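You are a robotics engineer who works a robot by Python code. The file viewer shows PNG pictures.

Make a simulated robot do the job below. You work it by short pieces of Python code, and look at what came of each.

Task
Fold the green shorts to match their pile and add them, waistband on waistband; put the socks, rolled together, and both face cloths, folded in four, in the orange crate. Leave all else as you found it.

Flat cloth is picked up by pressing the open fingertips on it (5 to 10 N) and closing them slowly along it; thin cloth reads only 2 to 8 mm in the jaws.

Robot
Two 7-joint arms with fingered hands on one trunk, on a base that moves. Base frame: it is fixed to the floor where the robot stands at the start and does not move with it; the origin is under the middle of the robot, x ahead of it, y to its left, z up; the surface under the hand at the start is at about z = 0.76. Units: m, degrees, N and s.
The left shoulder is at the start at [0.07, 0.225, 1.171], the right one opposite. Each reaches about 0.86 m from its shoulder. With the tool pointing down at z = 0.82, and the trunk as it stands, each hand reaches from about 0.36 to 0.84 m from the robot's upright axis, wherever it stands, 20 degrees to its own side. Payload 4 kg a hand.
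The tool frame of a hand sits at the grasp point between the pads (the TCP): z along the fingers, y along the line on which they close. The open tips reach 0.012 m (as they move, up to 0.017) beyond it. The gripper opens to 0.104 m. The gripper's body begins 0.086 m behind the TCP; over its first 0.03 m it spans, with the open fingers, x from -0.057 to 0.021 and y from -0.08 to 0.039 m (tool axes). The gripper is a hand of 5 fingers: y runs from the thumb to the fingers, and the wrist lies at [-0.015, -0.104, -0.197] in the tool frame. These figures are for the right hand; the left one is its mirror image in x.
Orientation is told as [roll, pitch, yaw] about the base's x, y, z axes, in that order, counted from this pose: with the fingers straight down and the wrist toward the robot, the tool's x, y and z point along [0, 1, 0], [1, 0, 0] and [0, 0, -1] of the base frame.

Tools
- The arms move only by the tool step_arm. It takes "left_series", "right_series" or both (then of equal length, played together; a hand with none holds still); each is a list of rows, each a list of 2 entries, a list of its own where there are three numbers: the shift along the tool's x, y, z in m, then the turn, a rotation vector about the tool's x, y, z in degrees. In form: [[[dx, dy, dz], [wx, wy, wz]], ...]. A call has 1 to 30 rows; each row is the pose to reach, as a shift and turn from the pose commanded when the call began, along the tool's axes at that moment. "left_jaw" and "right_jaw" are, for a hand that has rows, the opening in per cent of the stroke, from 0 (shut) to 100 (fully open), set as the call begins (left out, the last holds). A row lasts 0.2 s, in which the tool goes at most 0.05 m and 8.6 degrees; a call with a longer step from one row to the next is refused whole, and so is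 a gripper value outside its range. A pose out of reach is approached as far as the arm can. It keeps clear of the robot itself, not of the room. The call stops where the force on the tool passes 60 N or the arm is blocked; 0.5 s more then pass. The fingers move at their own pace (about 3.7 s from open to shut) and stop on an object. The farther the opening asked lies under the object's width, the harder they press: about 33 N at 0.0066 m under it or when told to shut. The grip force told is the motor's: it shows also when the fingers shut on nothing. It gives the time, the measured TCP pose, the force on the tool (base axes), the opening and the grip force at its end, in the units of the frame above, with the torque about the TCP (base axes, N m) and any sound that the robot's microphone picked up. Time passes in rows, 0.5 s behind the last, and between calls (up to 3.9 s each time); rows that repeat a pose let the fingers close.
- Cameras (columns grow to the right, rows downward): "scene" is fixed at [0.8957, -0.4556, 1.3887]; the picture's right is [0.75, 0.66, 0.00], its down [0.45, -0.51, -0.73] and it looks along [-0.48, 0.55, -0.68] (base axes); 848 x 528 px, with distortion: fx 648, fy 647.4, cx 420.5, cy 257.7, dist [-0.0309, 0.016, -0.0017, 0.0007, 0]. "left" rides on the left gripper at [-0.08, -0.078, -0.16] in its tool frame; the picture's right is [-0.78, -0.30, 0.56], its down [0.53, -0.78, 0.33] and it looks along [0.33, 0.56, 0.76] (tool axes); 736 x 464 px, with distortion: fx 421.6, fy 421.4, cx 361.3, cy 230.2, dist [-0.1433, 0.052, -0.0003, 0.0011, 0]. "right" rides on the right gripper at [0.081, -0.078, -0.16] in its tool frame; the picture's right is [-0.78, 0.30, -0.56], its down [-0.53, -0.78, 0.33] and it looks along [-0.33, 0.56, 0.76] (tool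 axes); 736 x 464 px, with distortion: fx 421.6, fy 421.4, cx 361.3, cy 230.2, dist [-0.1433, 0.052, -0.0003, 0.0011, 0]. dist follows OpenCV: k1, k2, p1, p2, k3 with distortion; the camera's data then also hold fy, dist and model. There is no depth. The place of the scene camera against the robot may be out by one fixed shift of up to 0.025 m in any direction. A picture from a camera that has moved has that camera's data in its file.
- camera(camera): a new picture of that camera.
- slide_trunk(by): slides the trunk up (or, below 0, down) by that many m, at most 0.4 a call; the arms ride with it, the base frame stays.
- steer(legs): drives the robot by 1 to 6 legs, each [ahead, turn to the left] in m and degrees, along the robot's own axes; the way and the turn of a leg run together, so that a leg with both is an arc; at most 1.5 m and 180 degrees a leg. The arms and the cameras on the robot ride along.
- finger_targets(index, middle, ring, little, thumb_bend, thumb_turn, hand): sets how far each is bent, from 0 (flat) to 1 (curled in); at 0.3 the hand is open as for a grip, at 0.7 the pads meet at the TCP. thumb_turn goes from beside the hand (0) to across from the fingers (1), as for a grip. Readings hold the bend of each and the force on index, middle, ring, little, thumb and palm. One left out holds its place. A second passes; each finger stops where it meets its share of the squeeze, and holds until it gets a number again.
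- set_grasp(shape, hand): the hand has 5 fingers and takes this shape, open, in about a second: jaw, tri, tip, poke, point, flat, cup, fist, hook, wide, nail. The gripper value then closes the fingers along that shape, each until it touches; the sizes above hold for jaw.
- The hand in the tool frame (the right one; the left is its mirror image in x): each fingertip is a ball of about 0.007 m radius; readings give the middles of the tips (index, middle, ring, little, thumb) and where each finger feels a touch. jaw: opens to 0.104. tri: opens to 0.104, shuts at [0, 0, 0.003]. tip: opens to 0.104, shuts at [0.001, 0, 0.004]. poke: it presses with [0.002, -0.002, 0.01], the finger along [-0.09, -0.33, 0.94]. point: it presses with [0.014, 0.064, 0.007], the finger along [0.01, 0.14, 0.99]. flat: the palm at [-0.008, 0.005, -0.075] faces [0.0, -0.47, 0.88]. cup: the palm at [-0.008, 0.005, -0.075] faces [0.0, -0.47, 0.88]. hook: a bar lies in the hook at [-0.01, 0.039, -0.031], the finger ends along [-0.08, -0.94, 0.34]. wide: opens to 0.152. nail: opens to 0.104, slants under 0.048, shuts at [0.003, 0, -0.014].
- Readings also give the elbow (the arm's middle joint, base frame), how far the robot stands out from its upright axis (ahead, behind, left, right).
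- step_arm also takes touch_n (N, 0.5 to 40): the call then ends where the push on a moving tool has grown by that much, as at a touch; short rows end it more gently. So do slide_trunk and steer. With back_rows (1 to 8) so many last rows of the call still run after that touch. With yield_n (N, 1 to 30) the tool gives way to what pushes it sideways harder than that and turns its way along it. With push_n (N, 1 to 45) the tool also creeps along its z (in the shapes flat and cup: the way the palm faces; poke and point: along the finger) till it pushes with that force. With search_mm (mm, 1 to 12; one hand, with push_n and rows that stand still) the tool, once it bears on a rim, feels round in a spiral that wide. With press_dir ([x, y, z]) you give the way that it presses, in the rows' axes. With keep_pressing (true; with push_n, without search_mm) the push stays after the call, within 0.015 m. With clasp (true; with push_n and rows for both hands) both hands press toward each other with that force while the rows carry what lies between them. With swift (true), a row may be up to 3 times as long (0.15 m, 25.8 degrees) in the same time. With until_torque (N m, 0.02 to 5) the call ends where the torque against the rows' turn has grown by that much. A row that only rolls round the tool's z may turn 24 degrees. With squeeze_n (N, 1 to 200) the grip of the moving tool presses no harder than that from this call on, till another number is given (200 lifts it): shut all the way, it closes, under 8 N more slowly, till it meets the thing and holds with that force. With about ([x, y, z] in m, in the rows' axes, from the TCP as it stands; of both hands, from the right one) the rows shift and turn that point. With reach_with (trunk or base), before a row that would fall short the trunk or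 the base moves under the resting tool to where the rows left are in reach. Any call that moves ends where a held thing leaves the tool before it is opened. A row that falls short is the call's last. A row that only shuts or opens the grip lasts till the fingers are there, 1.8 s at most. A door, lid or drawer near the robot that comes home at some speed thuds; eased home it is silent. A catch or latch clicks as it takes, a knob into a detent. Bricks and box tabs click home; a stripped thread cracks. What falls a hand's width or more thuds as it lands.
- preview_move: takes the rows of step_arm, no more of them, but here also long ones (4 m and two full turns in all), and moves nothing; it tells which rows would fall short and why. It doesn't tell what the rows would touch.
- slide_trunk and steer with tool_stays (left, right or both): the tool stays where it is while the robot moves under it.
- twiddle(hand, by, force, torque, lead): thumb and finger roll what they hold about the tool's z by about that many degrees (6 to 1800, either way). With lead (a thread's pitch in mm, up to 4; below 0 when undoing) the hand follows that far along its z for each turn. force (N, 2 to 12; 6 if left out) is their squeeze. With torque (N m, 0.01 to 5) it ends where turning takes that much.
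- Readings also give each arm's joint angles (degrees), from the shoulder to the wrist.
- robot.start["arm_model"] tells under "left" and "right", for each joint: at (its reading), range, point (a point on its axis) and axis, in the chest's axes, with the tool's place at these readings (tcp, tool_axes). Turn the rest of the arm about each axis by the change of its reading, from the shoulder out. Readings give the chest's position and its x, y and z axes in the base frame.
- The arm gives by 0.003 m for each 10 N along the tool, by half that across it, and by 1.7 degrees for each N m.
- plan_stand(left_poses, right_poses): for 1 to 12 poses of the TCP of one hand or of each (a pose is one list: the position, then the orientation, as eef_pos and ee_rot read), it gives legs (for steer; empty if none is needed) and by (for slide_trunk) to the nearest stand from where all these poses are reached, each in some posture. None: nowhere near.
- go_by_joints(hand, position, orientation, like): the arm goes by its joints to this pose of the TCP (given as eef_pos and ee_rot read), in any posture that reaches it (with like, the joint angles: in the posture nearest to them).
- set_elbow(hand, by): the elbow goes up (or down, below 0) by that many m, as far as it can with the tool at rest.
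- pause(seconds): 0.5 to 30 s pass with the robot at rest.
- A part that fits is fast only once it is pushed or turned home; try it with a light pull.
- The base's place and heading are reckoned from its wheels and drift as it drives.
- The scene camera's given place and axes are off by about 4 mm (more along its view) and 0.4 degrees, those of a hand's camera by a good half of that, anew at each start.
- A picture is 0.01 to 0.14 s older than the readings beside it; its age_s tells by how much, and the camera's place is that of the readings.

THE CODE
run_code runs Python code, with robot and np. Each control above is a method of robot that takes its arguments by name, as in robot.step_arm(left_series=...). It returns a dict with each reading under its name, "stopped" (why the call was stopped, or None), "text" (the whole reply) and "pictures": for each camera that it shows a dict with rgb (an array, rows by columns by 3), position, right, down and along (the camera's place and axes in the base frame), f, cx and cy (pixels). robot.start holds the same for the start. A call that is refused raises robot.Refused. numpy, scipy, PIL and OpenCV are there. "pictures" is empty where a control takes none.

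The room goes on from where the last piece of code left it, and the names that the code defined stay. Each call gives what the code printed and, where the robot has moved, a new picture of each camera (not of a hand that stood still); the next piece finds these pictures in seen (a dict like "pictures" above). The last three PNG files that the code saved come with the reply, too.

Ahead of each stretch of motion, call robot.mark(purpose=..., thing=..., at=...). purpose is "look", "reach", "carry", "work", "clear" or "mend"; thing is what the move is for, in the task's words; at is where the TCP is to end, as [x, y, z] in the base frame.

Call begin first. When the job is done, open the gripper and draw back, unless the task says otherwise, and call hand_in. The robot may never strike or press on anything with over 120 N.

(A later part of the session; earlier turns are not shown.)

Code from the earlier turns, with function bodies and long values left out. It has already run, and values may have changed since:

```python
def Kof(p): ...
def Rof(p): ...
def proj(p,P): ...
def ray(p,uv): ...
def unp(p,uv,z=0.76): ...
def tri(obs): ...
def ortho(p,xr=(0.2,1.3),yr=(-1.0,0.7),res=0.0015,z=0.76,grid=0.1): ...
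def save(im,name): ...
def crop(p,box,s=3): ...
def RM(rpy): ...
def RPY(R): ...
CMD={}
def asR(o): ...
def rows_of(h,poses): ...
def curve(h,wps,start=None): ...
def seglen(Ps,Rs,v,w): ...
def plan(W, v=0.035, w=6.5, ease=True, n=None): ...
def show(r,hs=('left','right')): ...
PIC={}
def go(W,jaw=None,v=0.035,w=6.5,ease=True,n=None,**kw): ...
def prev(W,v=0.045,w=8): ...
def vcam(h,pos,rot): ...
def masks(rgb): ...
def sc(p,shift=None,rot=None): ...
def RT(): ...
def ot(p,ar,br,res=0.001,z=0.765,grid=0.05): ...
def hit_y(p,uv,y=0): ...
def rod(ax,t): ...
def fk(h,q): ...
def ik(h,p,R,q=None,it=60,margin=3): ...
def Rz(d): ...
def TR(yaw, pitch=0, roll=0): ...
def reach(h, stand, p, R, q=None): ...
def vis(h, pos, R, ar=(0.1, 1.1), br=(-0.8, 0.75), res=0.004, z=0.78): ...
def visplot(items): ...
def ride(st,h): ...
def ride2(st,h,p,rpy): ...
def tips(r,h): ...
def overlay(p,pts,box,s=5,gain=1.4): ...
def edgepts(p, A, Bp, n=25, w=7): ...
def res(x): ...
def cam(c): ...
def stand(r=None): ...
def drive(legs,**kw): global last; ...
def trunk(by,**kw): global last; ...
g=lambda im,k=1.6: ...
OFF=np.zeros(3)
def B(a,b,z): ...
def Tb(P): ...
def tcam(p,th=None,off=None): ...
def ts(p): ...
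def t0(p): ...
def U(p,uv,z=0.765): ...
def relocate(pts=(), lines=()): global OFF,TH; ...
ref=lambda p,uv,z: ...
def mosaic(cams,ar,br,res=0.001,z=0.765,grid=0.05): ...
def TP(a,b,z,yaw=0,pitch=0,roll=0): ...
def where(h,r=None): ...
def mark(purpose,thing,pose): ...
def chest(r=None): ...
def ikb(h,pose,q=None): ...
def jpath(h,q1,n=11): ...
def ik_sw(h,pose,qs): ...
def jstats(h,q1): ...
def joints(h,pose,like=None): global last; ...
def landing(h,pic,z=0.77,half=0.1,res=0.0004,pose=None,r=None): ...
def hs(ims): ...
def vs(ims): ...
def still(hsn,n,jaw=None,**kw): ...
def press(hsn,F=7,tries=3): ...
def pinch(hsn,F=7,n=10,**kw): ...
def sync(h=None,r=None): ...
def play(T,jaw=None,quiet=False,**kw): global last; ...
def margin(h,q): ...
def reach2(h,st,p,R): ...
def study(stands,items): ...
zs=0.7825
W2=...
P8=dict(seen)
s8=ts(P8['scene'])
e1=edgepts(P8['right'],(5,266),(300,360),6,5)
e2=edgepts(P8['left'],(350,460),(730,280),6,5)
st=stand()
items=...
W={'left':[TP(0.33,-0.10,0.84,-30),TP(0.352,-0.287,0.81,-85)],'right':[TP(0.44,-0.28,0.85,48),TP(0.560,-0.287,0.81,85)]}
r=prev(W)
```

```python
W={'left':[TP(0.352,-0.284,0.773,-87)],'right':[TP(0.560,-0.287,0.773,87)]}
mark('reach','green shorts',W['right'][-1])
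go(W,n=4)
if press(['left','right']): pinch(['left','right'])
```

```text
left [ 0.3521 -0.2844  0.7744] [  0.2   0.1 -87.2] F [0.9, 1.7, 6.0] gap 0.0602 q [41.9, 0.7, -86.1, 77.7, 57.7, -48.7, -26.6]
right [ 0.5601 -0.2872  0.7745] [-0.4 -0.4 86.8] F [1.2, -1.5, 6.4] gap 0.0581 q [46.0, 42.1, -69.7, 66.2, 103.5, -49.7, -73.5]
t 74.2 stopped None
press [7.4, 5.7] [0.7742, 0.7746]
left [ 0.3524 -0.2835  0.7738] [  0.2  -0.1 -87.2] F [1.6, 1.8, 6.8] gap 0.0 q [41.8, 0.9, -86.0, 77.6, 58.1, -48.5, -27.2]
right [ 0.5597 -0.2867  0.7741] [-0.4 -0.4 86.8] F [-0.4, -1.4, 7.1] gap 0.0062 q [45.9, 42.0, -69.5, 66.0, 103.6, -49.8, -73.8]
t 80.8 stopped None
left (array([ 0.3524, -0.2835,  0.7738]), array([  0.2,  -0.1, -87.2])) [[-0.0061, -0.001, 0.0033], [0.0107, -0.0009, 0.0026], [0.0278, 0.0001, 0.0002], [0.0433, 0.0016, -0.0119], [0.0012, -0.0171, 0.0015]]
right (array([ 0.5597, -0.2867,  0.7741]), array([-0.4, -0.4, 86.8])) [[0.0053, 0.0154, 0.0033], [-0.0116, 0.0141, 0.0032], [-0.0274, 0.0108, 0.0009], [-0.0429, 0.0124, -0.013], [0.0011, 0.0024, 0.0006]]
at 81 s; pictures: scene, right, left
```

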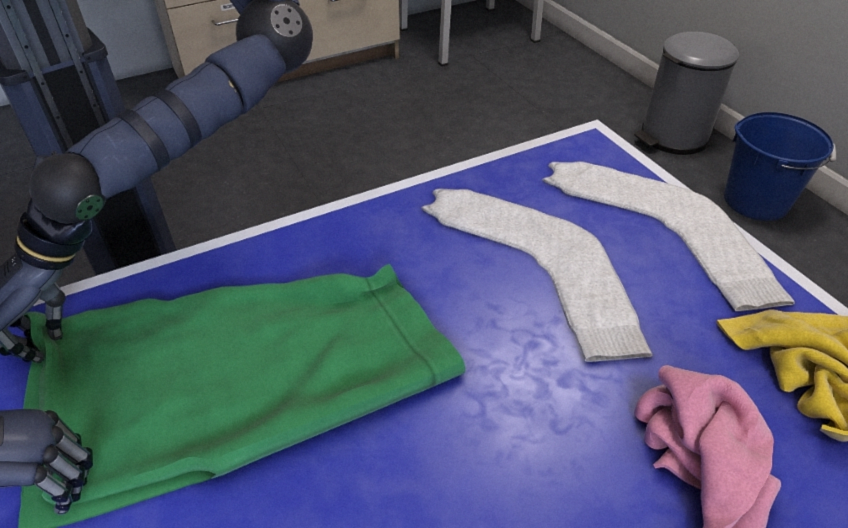

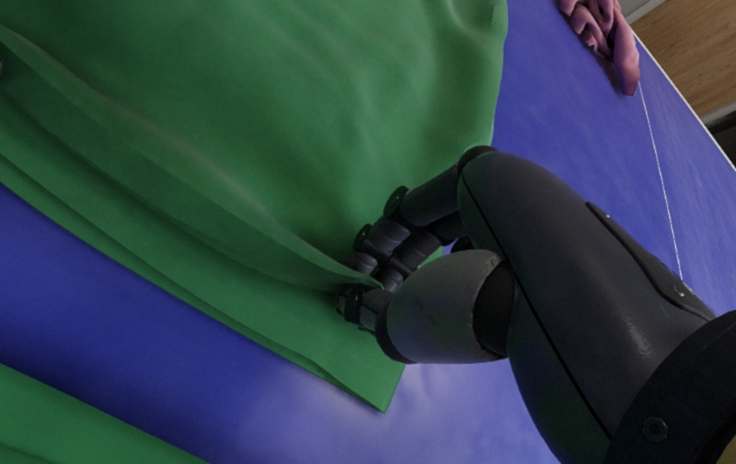

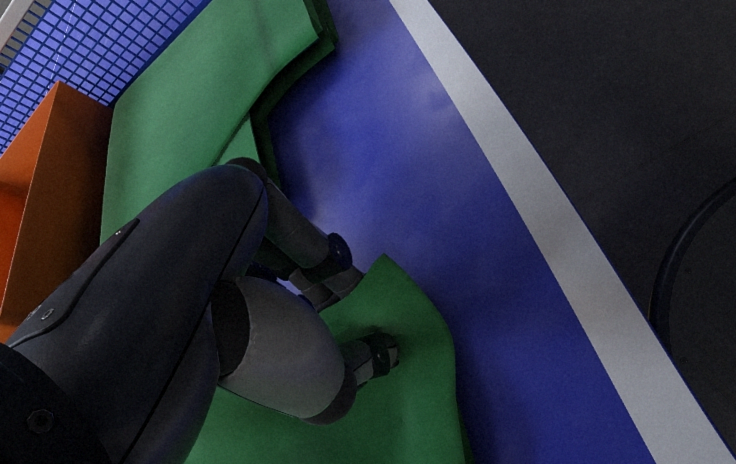

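```python
P9=dict(seen)
W={'left':[TP(0.352,-0.268,0.815,-87)],'right':[TP(0.560,-0.272,0.815,87)]}
mark('work','green shorts',TP(0.565,0.04,0.80))
go(W,n=4)
save(hs([g(crop(P9['left'],(280,200,500,400),3)),g(crop(P9['right'],(230,200,450,430),3))]),'c1')
L,R_=cam('left'),cam('right')
save(hs([g(crop(L,(280,200,520,440),3)),g(crop(R_,(200,200,450,460),3))]),'c2')
```

```text
left [ 0.3517 -0.2683  0.8149] [ -0.4   0.  -86.7] F [0.3, 0.5, -1.4] gap 0.0 q [44.3, 4.6, -84.0, 86.7, 57.9, -53.6, -22.1]
right [ 0.5606 -0.273   0.8147] [ 0.1  0.5 86.9] F [0.9, -2.4, 1.0] gap 0.0054 q [49.5, 44.2, -70.2, 73.3, 99.7, -51.9, -64.5]
t 82.2 stopped None
at 83 s; pictures: scene, right, left, c1.png, c2.png
```

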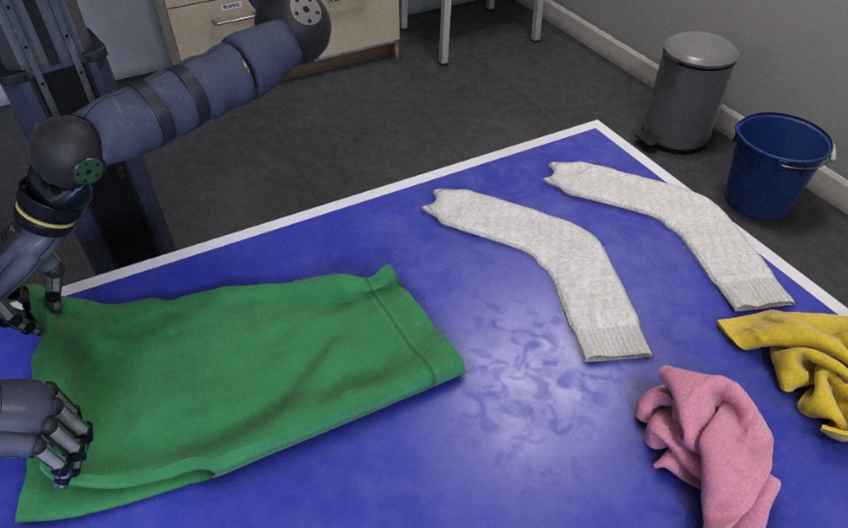

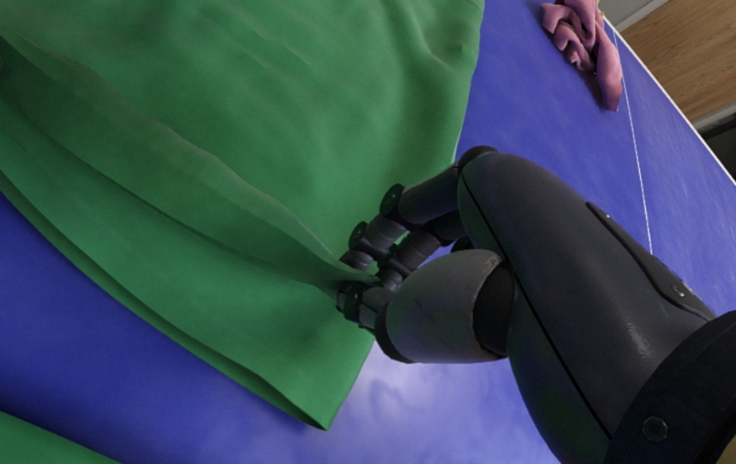

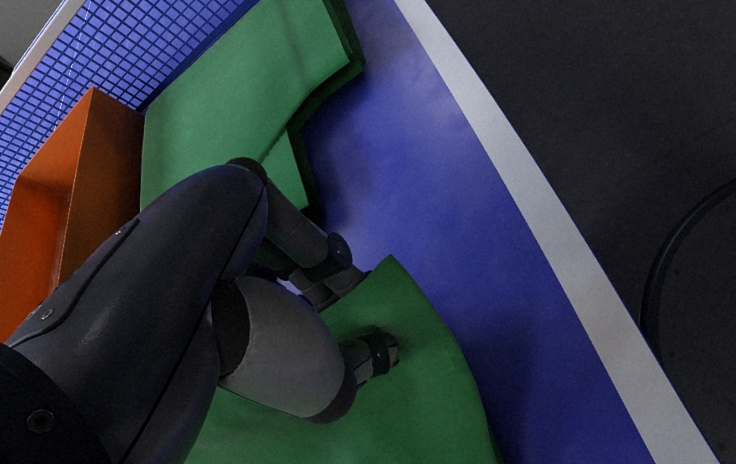

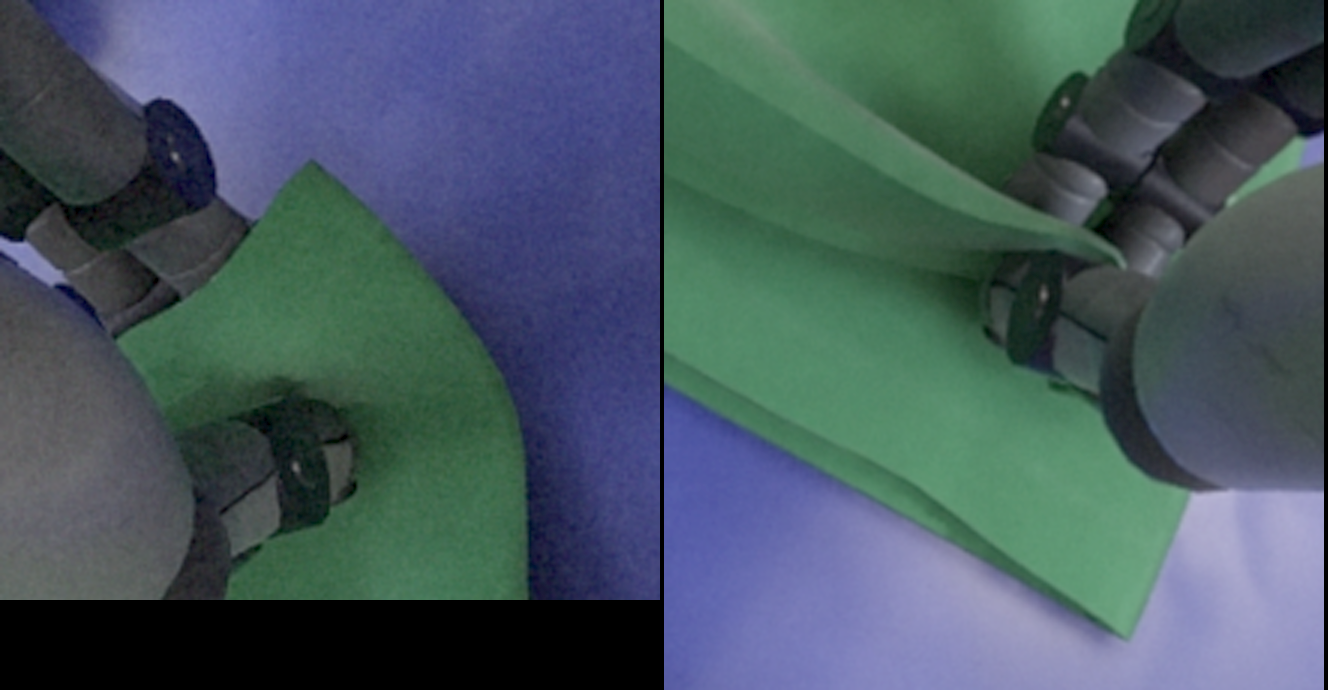

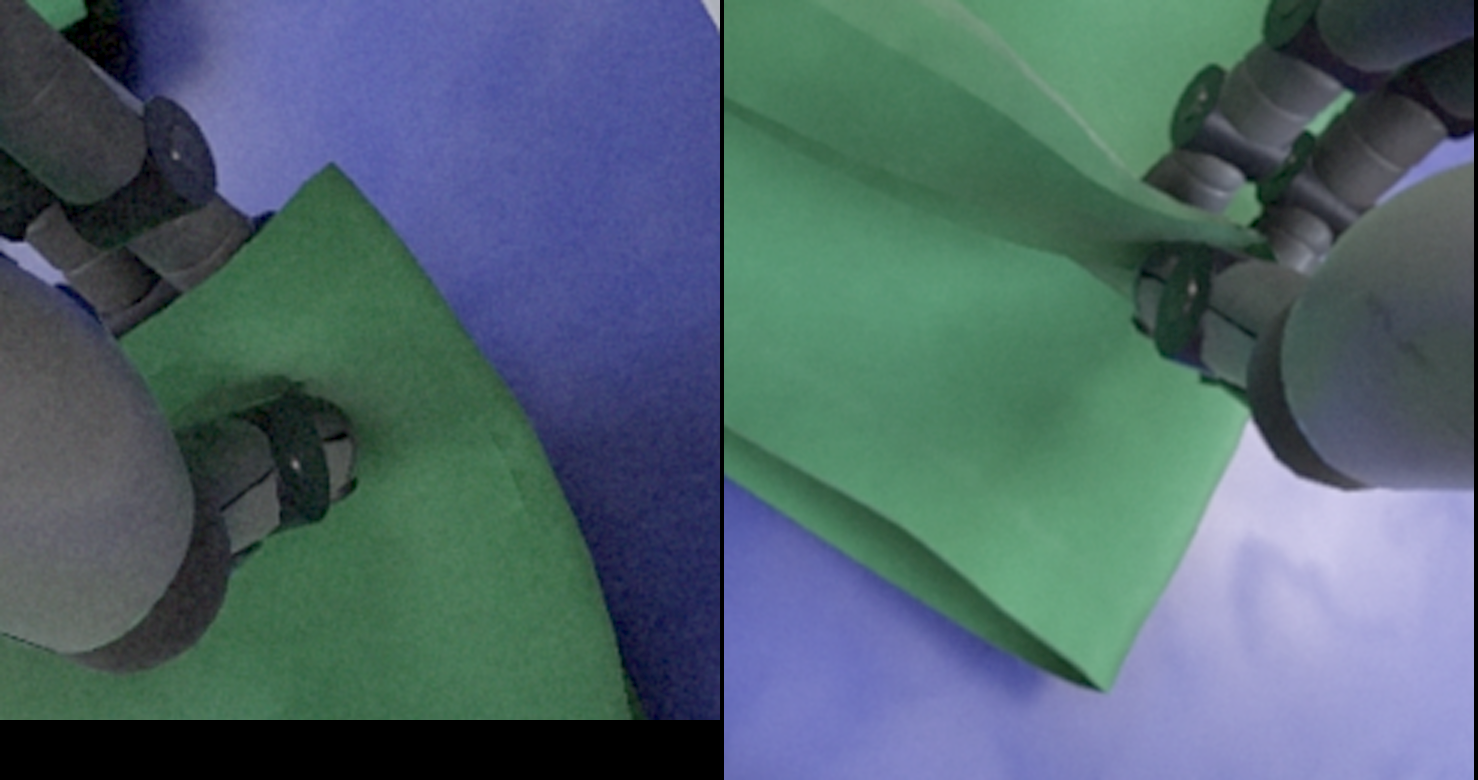

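```python
print(U(R_,[(328,430),(260,398),(150,320),(60,245)],0.764))
tg=TP(0.560,-0.297,0.7745,87,6)
mark('mend','green shorts',tg)
go({'right':[TP(0.560,-0.297,0.792,87,6)]},n=3,ease=False)
still(['right'],7,jaw={'right':62})
save(landing('right',cam('right'),0.766),'o1')
```

```text
[[ 0.5933 -0.3198  0.764 ]
 [ 0.5512 -0.3171  0.764 ]
 [ 0.487  -0.3042  0.764 ]
 [ 0.4365 -0.2916  0.764 ]]
right [ 0.5599 -0.297   0.7912] [-0.1 -6.1 87. ] F [0.3, 1.7, 0.6] gap 0.0054 q [42.9, 44.7, -63.9, 66.9, 109.7, -52.2, -80.2]
t 84.0 stopped None
right [ 0.5603 -0.297   0.7914] [-0.2 -6.1 87. ] F [0.9, 0.3, -0.6] gap 0.0624 q [43.0, 44.7, -64.0, 67.0, 109.6, -52.1, -80.1]
t 86.2 stopped None
at 86 s; pictures: scene, right, o1.png
```

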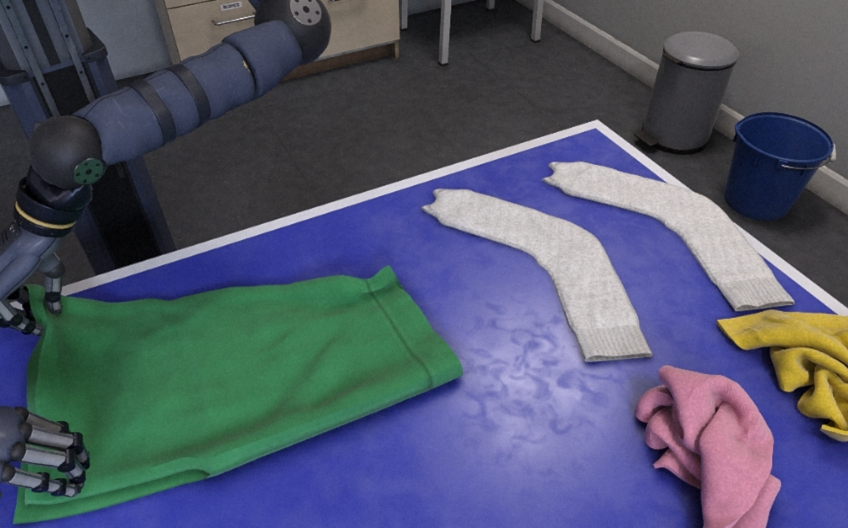

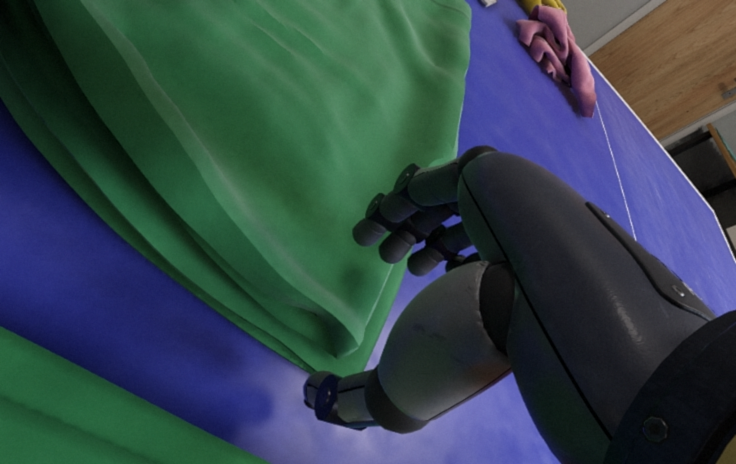

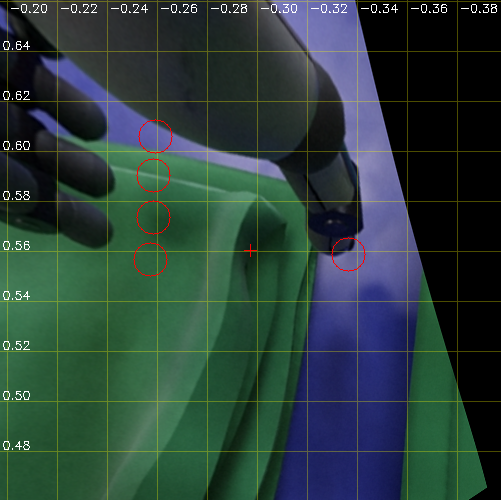

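```python
go({'right':[TP(0.558,-0.292,0.7755,87,6)]},n=3,ease=False)
if press(['right'],8):
    pinch(['right'],8)
    Q=cam('right')
    mark('work','green shorts',TP(0.565,0.04,0.80))
    go({'right':[TP(0.560,-0.275,0.815,87,3)]},n=4)
    save(hs([g(crop(Q,(200,200,450,460),3)),g(crop(cam('right'),(200,200,450,460),3))]),'c2')
```

```text
right [ 0.5578 -0.291   0.7756] [ 0.4 -5.9 87. ] F [1.0, 0.9, 2.5] gap 0.0624 q [42.2, 42.5, -63.9, 64.3, 109.4, -51.8, -81.4]
t 87.2 stopped None
press [8.0] [0.7758]
right [ 0.5573 -0.2895  0.7757] [ 0.1 -6.2 87.1] F [-1.7, 2.3, 8.4] gap 0.0 q [41.9, 42.3, -63.5, 64.1, 109.5, -51.9, -81.8]
t 93.8 stopped None
right (array([ 0.5573, -0.2895,  0.7757]), array([ 0.1, -6.2, 87.1])) [[0.0071, 0.0016, 0.0036], [-0.012, 0.0018, 0.0045], [-0.0278, -0.0013, 0.0006], [-0.0423, 0.0025, -0.0124], [0.0007, -0.0119, 0.0036]]
right [ 0.5606 -0.2776  0.8153] [ 0.2 -3.  87. ] F [-0.8, -0.7, 0.7] gap 0.0 q [46.5, 44.7, -66.1, 72.2, 103.0, -52.6, -69.6]
t 95.1 stopped None
at 95 s; pictures: scene, right, c2.png
```

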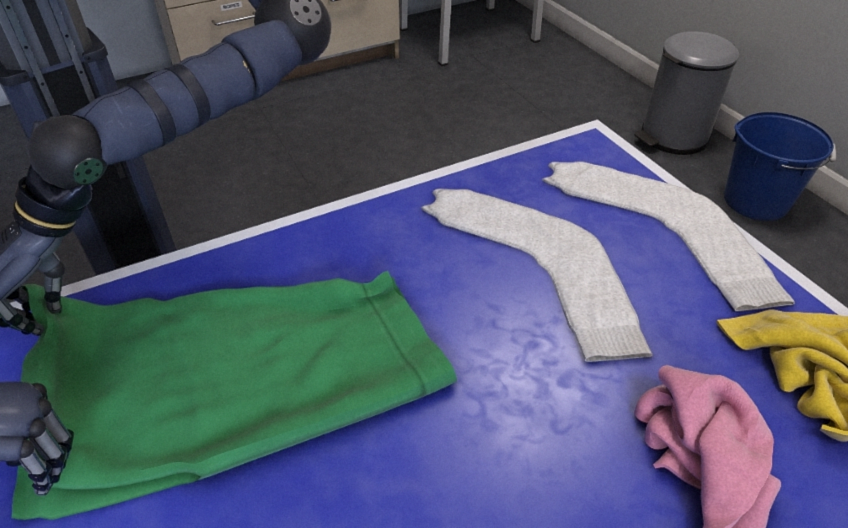

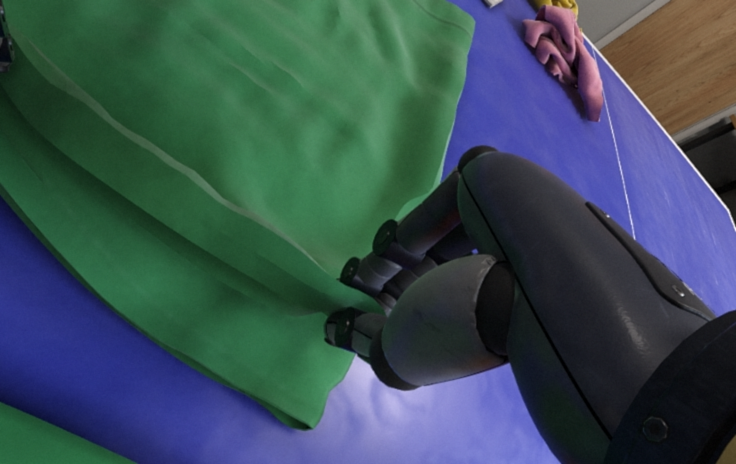

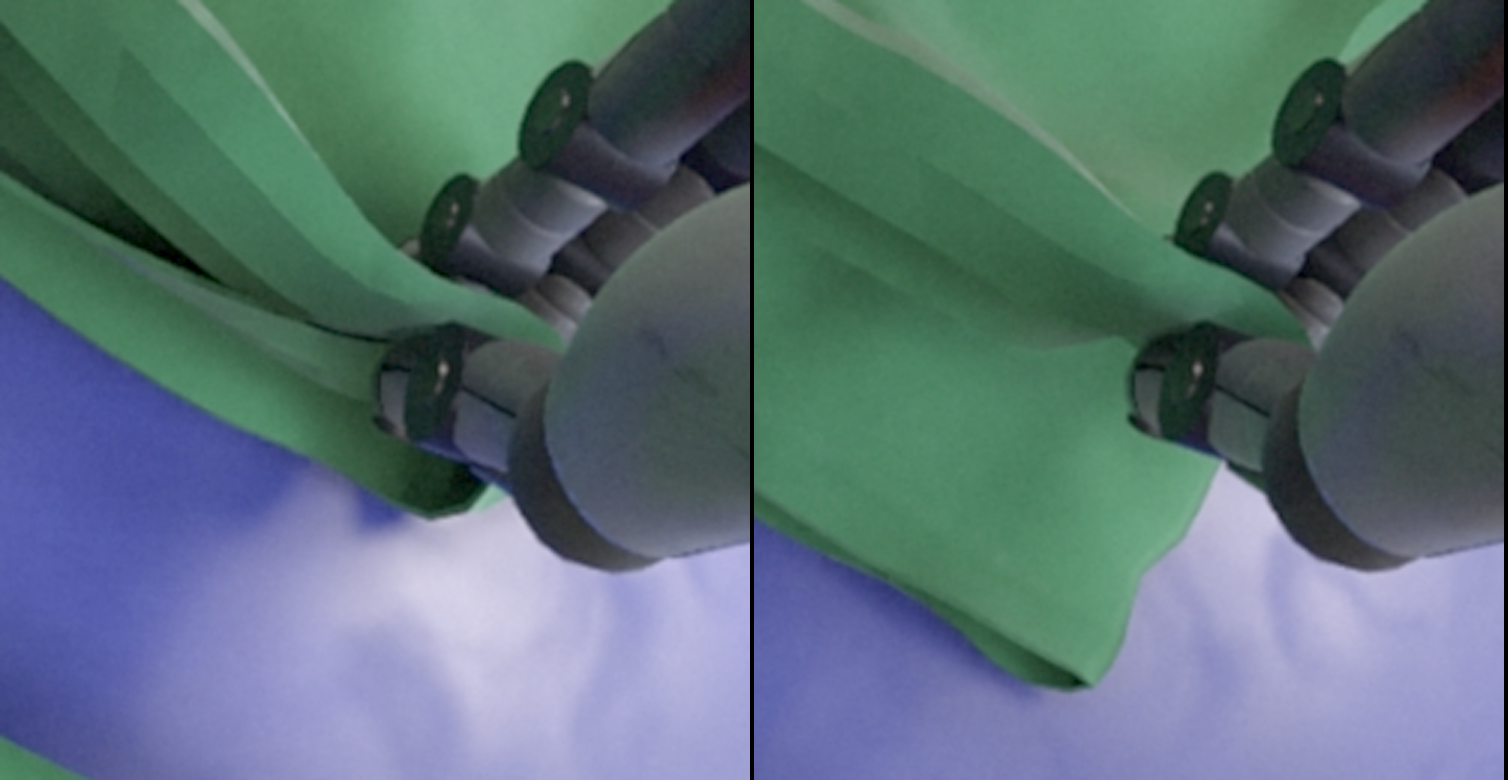

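```python
P10=dict(seen)
save(g(mosaic([('right',P10['right']),('s',ts(P10['scene']))],(0.28,0.68),(-0.40,0.22),0.0006,0.766),1.3),'o1')
W={'left':[(CMD['left']),CMD['left'],CMD['left'],TP(0.355,-0.11,0.90,-87),TP(0.36,0.04,0.80,-87)],'right':[TP(0.562,-0.297,0.795,87),TP(0.566,-0.285,0.81,20),TP(0.570,-0.285,0.774,20),TP(0.57,-0.12,0.90,25),TP(0.57,0.03,0.80,30)]}
r=prev(W)
```

```text
every row is in reach
left fingertips at the last pose, as now bent (base frame): [[0.345, -0.094, 0.797], [0.362, -0.098, 0.797], [0.378, -0.104, 0.8], [0.391, -0.11, 0.812], [0.357, -0.081, 0.798]]
right fingertips at the last pose, as now bent (base frame): [[0.543, -0.172, 0.795], [0.545, -0.191, 0.795], [0.546, -0.207, 0.799], [0.551, -0.22, 0.811], [0.531, -0.18, 0.796]]
at 95 s; pictures: scene, o1.png
```

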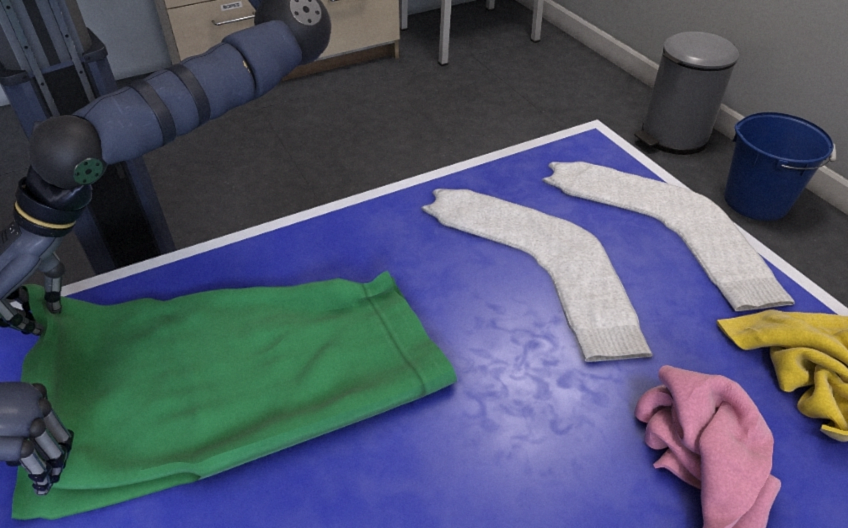

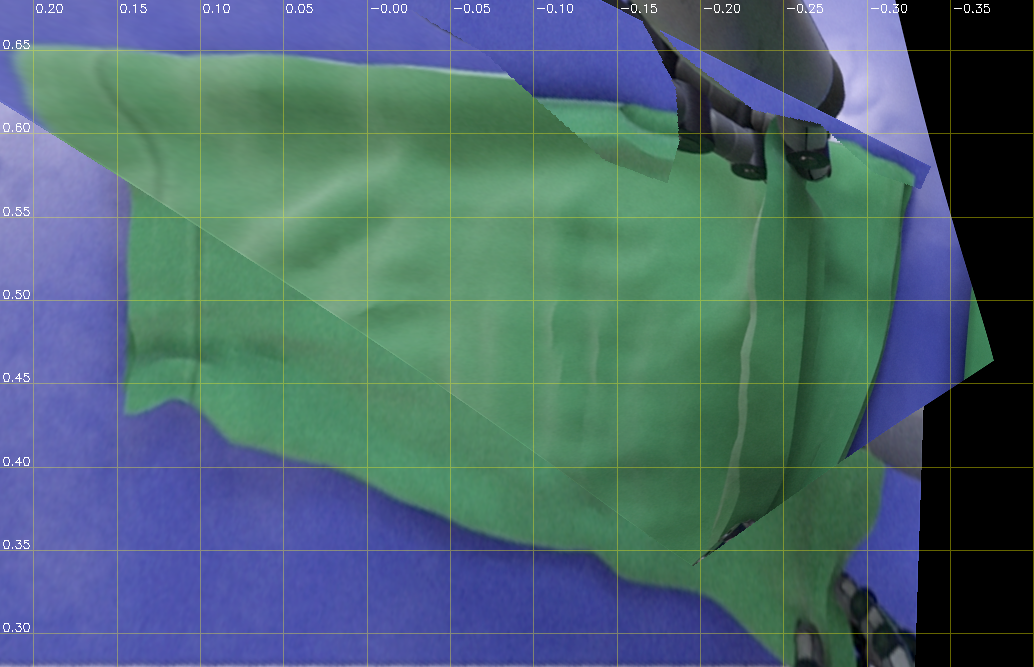

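```python
tg=TP(0.575,-0.278,0.773,20)
mark('mend','green shorts',tg)
go({'right':[TP(0.563,-0.297,0.792,87,2)]},n=3,ease=False)
still(['right'],4,jaw={'right':58})
go({'right':[TP(0.565,-0.293,0.815,75),TP(0.573,-0.28,0.81,20)]},w=7.5)
save(landing('right',cam('right'),0.768),'o1')
```

```text
right [ 0.5625 -0.2959  0.7918] [ 0.  -1.6 87. ] F [0.9, 2.3, 0.6] gap 0.0 q [44.9, 44.0, -65.5, 68.1, 103.3, -52.7, -73.7]
t 96.1 stopped None
right [ 0.5629 -0.2967  0.792 ] [-0.1 -1.5 87. ] F [1.2, -0.7, -0.4] gap 0.0597 q [45.0, 44.0, -65.6, 68.1, 103.2, -52.7, -73.7]
t 97.9 stopped None
right [ 0.5735 -0.2795  0.8106] [ 0.4  0.  19.8] F [1.0, 0.0, 0.6] gap 0.0597 q [36.7, 46.2, -62.9, 94.1, 28.3, -49.2, 46.3]
t 100.5 stopped None
at 100 s; pictures: scene, right, o1.png
```

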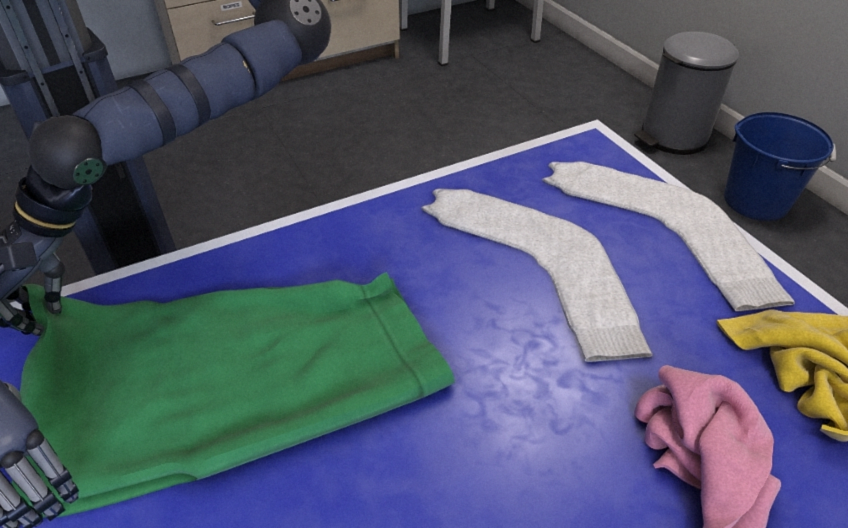

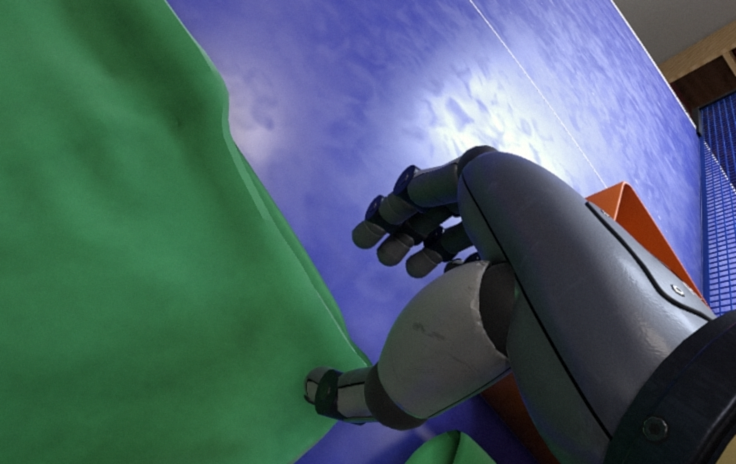

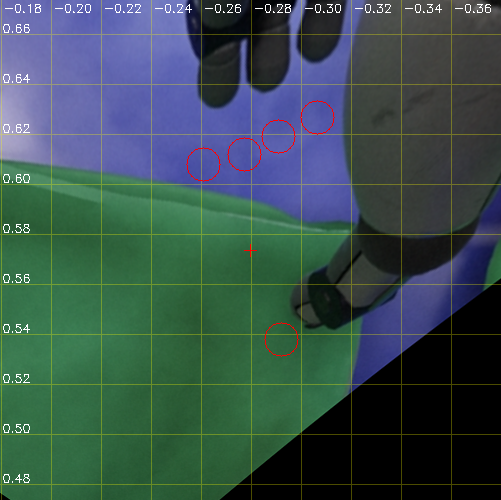

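```python
go({'right':[TP(0.573,-0.283,0.773,17,0.5)]},n=4)
if press(['right'],8):
    pinch(['right'],8)
    Q=cam('right')
    mark('work','green shorts',TP(0.565,0.04,0.80))
    go({'right':[TP(0.572,-0.268,0.815,20,0)]},n=4)
    save(hs([g(crop(Q,(200,200,450,460),3)),g(crop(cam('right'),(200,200,450,460),3))]),'c2')
```

```text
right [ 0.5726 -0.2829  0.7749] [-0.1 -0.5 17.2] F [0.7, -0.3, 5.6] gap 0.0597 q [33.2, 43.3, -62.3, 89.3, 22.2, -46.6, 49.9]
t 101.7 stopped None
press [10.2] [0.7748]
right [ 0.5703 -0.2815  0.7742] [ 0.1 -0.4 17.2] F [-3.9, -0.3, 8.3] gap 0.0 q [33.0, 43.2, -62.2, 89.5, 22.2, -46.7, 49.9]
t 108.3 stopped None
right (array([ 0.5703, -0.2815,  0.7742]), array([ 0.1, -0.4, 17.2])) [[0.0064, -0.0032, 0.0017], [-0.0112, -0.0046, 0.0025], [-0.0273, 0.0008, -0.0001], [-0.0436, 0.0019, -0.0116], [0.0016, -0.0168, 0.0026]]
right [ 0.573  -0.2694  0.816 ] [-0.3 -0.1 19.9] F [0.1, 0.4, 0.6] gap 0.0 q [36.5, 44.7, -61.8, 94.9, 26.9, -51.8, 46.2]
t 109.6 stopped None
at 110 s; pictures: scene, right, c2.png
```

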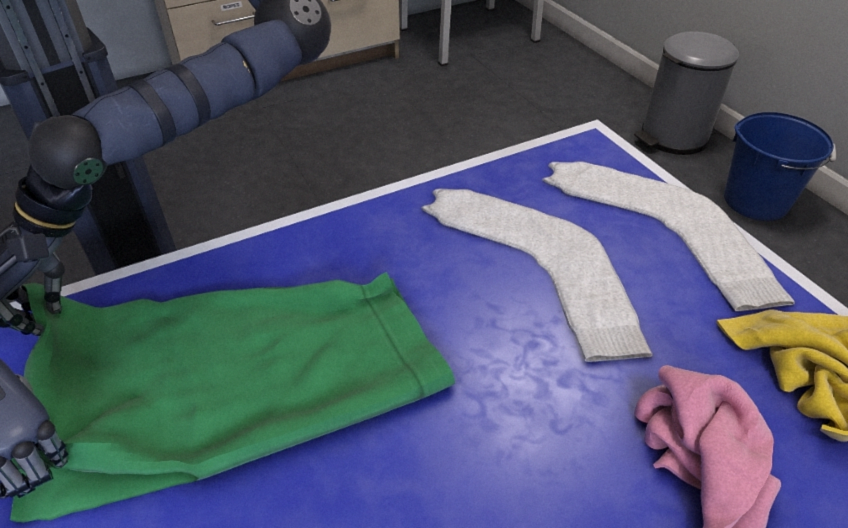

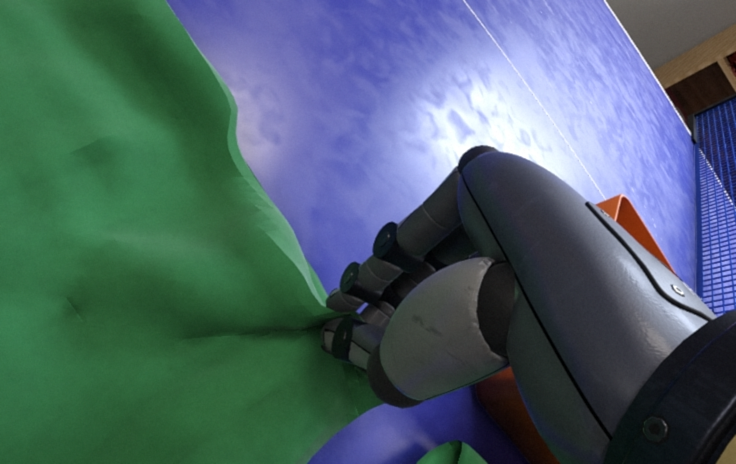

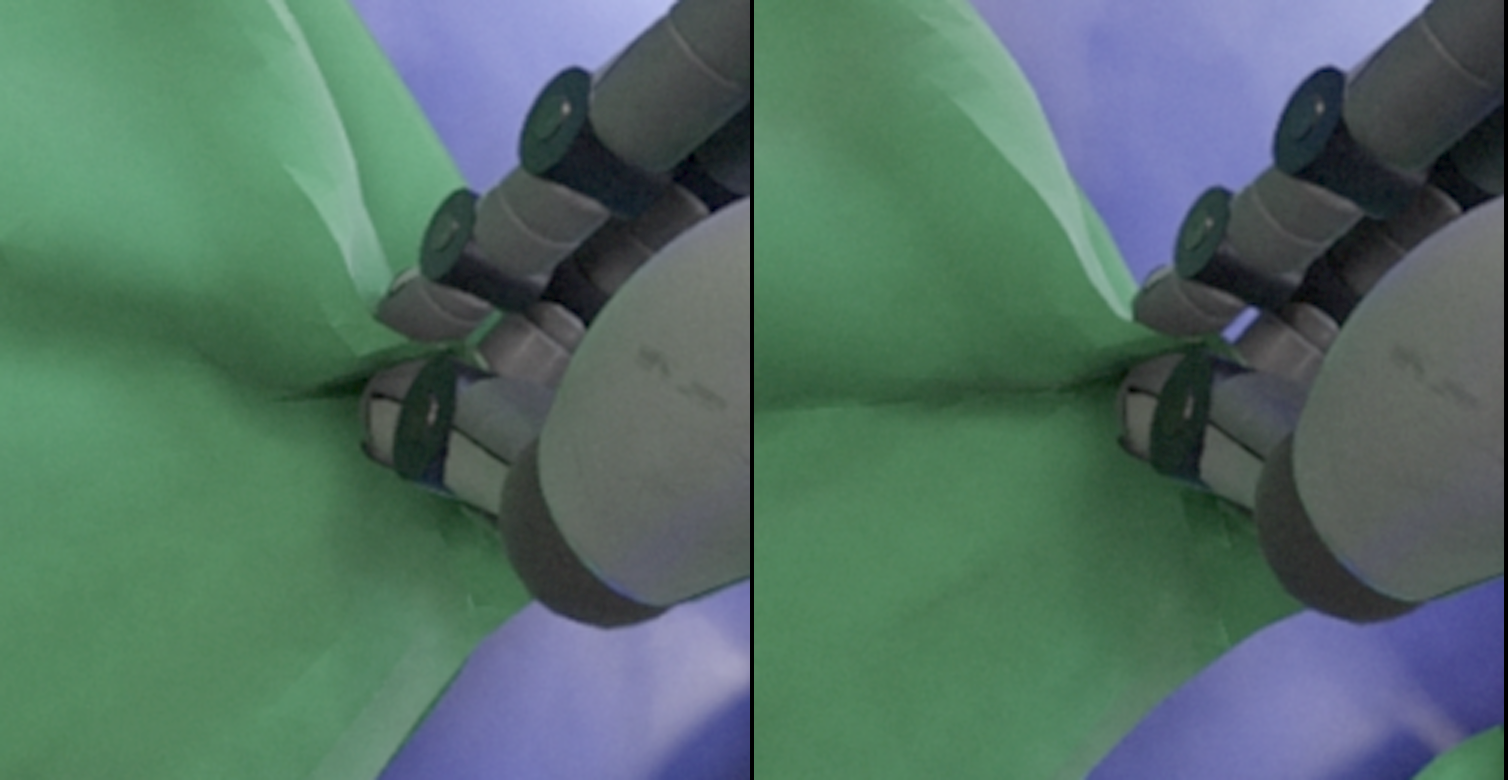

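```python
W={'left':[TP(0.352,-0.215,0.872,-87),TP(0.352,-0.125,0.895,-87),TP(0.352,-0.03,0.865,-87),TP(0.352,0.03,0.805,-87)],
   'right':[TP(0.572,-0.215,0.872,24),TP(0.574,-0.125,0.892,28),TP(0.576,-0.03,0.862,32),TP(0.578,0.022,0.802,35)]}
mark('work','green shorts',W['right'][-1])
r=prev(W)
if 'fall short' not in r['text']:
    go(W,v=0.026)
    save(g(ot(ts(cam('scene')),(0.25,0.70),(-0.36,0.25),0.0006,0.775),1.3),'o1')
```

```text
every row is in reach
left fingertips at the last pose, as now bent (base frame): [[0.334, -0.1, 0.802], [0.35, -0.105, 0.801], [0.366, -0.111, 0.805], [0.38, -0.116, 0.817], [0.346, -0.087, 0.803]]
right fingertips at the last pose, as now bent (base frame): [[0.543, -0.186, 0.801], [0.546, -0.203, 0.801], [0.554, -0.217, 0.803], [0.56, -0.232, 0.815], [0.532, -0.193, 0.801]]
left [0.3546 0.0298 0.8065] [  0.5  -0.2 -87.1] F [4.3, -2.7, 0.4] gap 0.0 q [41.3, 46.0, -73.6, 99.2, 86.6, -52.3, -60.4]
right [0.5773 0.0232 0.803 ] [-0.1  0.1 34.9] F [-3.3, 0.9, 1.4] gap 0.0 q [49.7, 1.5, -70.4, 56.8, 25.6, -49.7, 37.1]
t 113.2 stopped None
at 113 s; pictures: scene, right, left, o1.png
```

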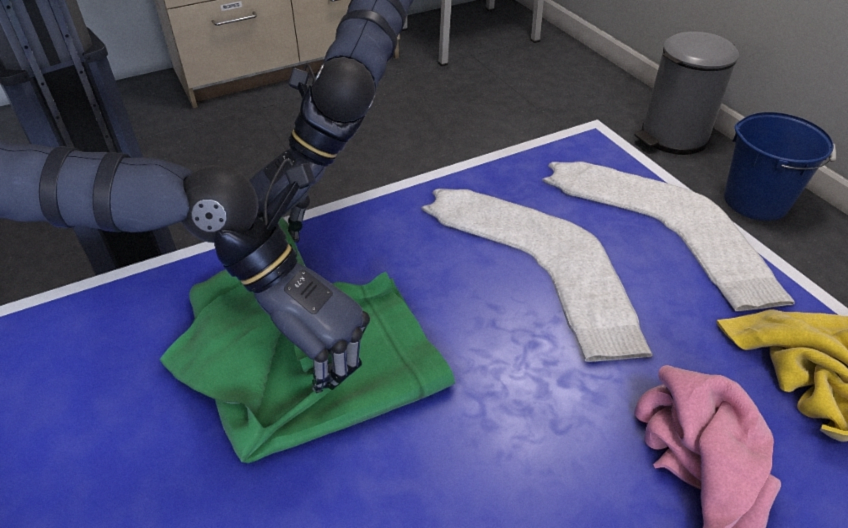

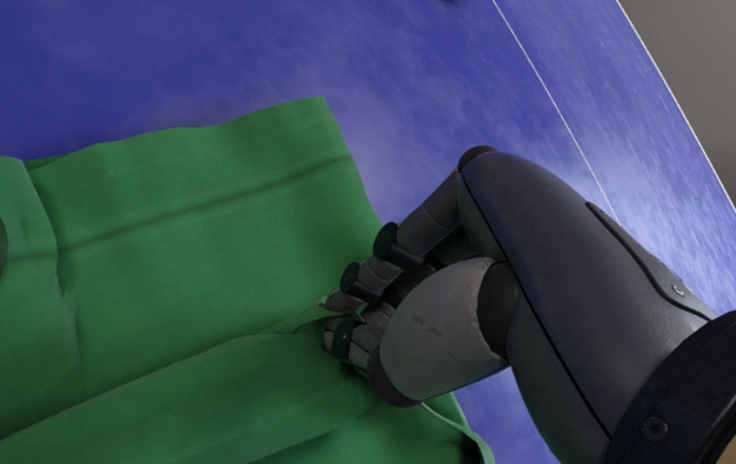

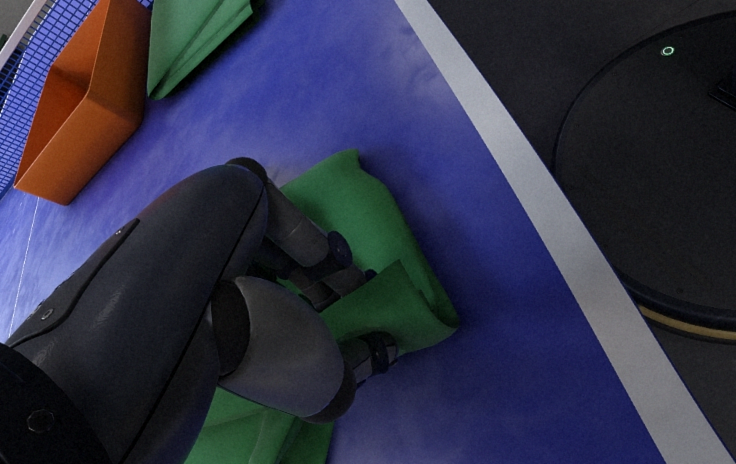

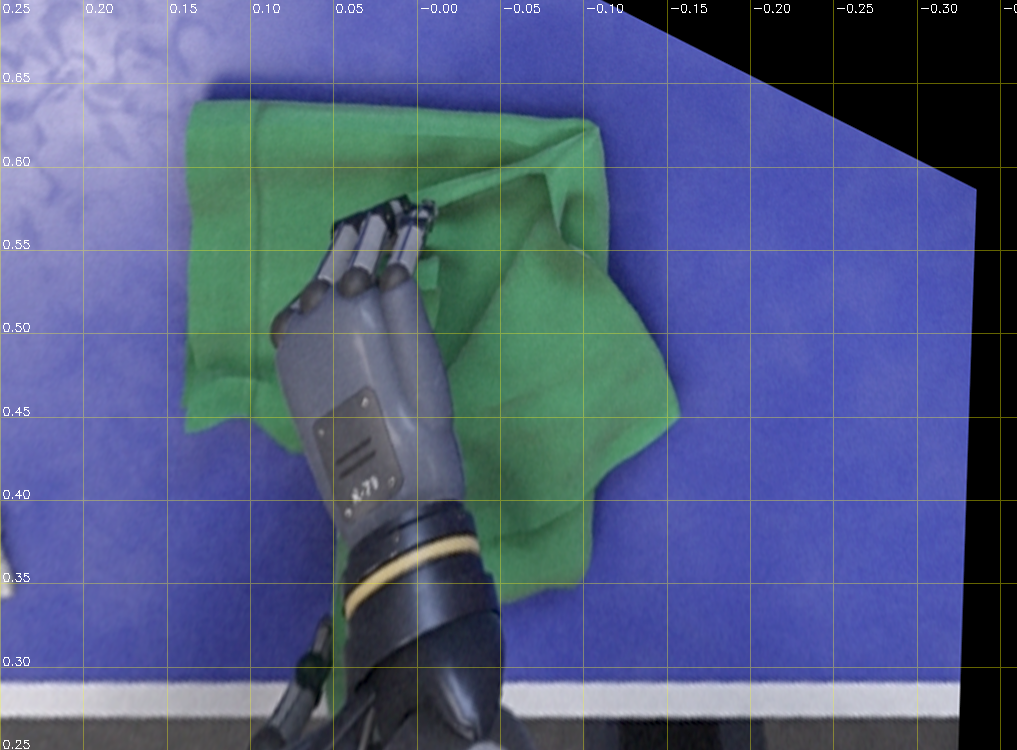

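```python
mark('clear','green shorts',TP(0.52,-0.15,0.88))
go({'right':[TP(0.573,0.022,0.793,35)]},n=2,ease=False)
still(['right'],4,jaw={'right':50})
go({'right':[TP(0.575,0.022,0.83,40),TP(0.50,-0.15,0.87,60)]})
save(g(ot(ts(cam('scene')),(0.25,0.70),(-0.36,0.25),0.0006,0.78),1.3),'o1')
save(g(crop(PIC['scene'],(130,190,480,490),3),1.3),'c1')
```

```text
right [0.5742 0.0224 0.7927] [-0.1  0.  34.9] F [-3.4, 0.7, 1.5] gap 0.0 q [48.8, 1.2, -70.7, 56.0, 24.5, -48.5, 37.6]
t 114.2 stopped None
right [0.5744 0.0224 0.7925] [-0.2 -0.1 34.9] F [1.2, -0.7, 1.2] gap 0.0516 q [48.8, 1.2, -70.7, 55.9, 24.4, -48.4, 37.6]
t 116.3 stopped None
right [ 0.5011 -0.1522  0.869 ] [ 0.4 -0.  60.1] F [1.2, 0.1, 1.2] gap 0.0516 q [46.3, 40.4, -69.3, 101.8, 51.5, -50.3, 9.3]
t 118.6 stopped None
at 120 s; pictures: scene, right, o1.png, c1.png
```

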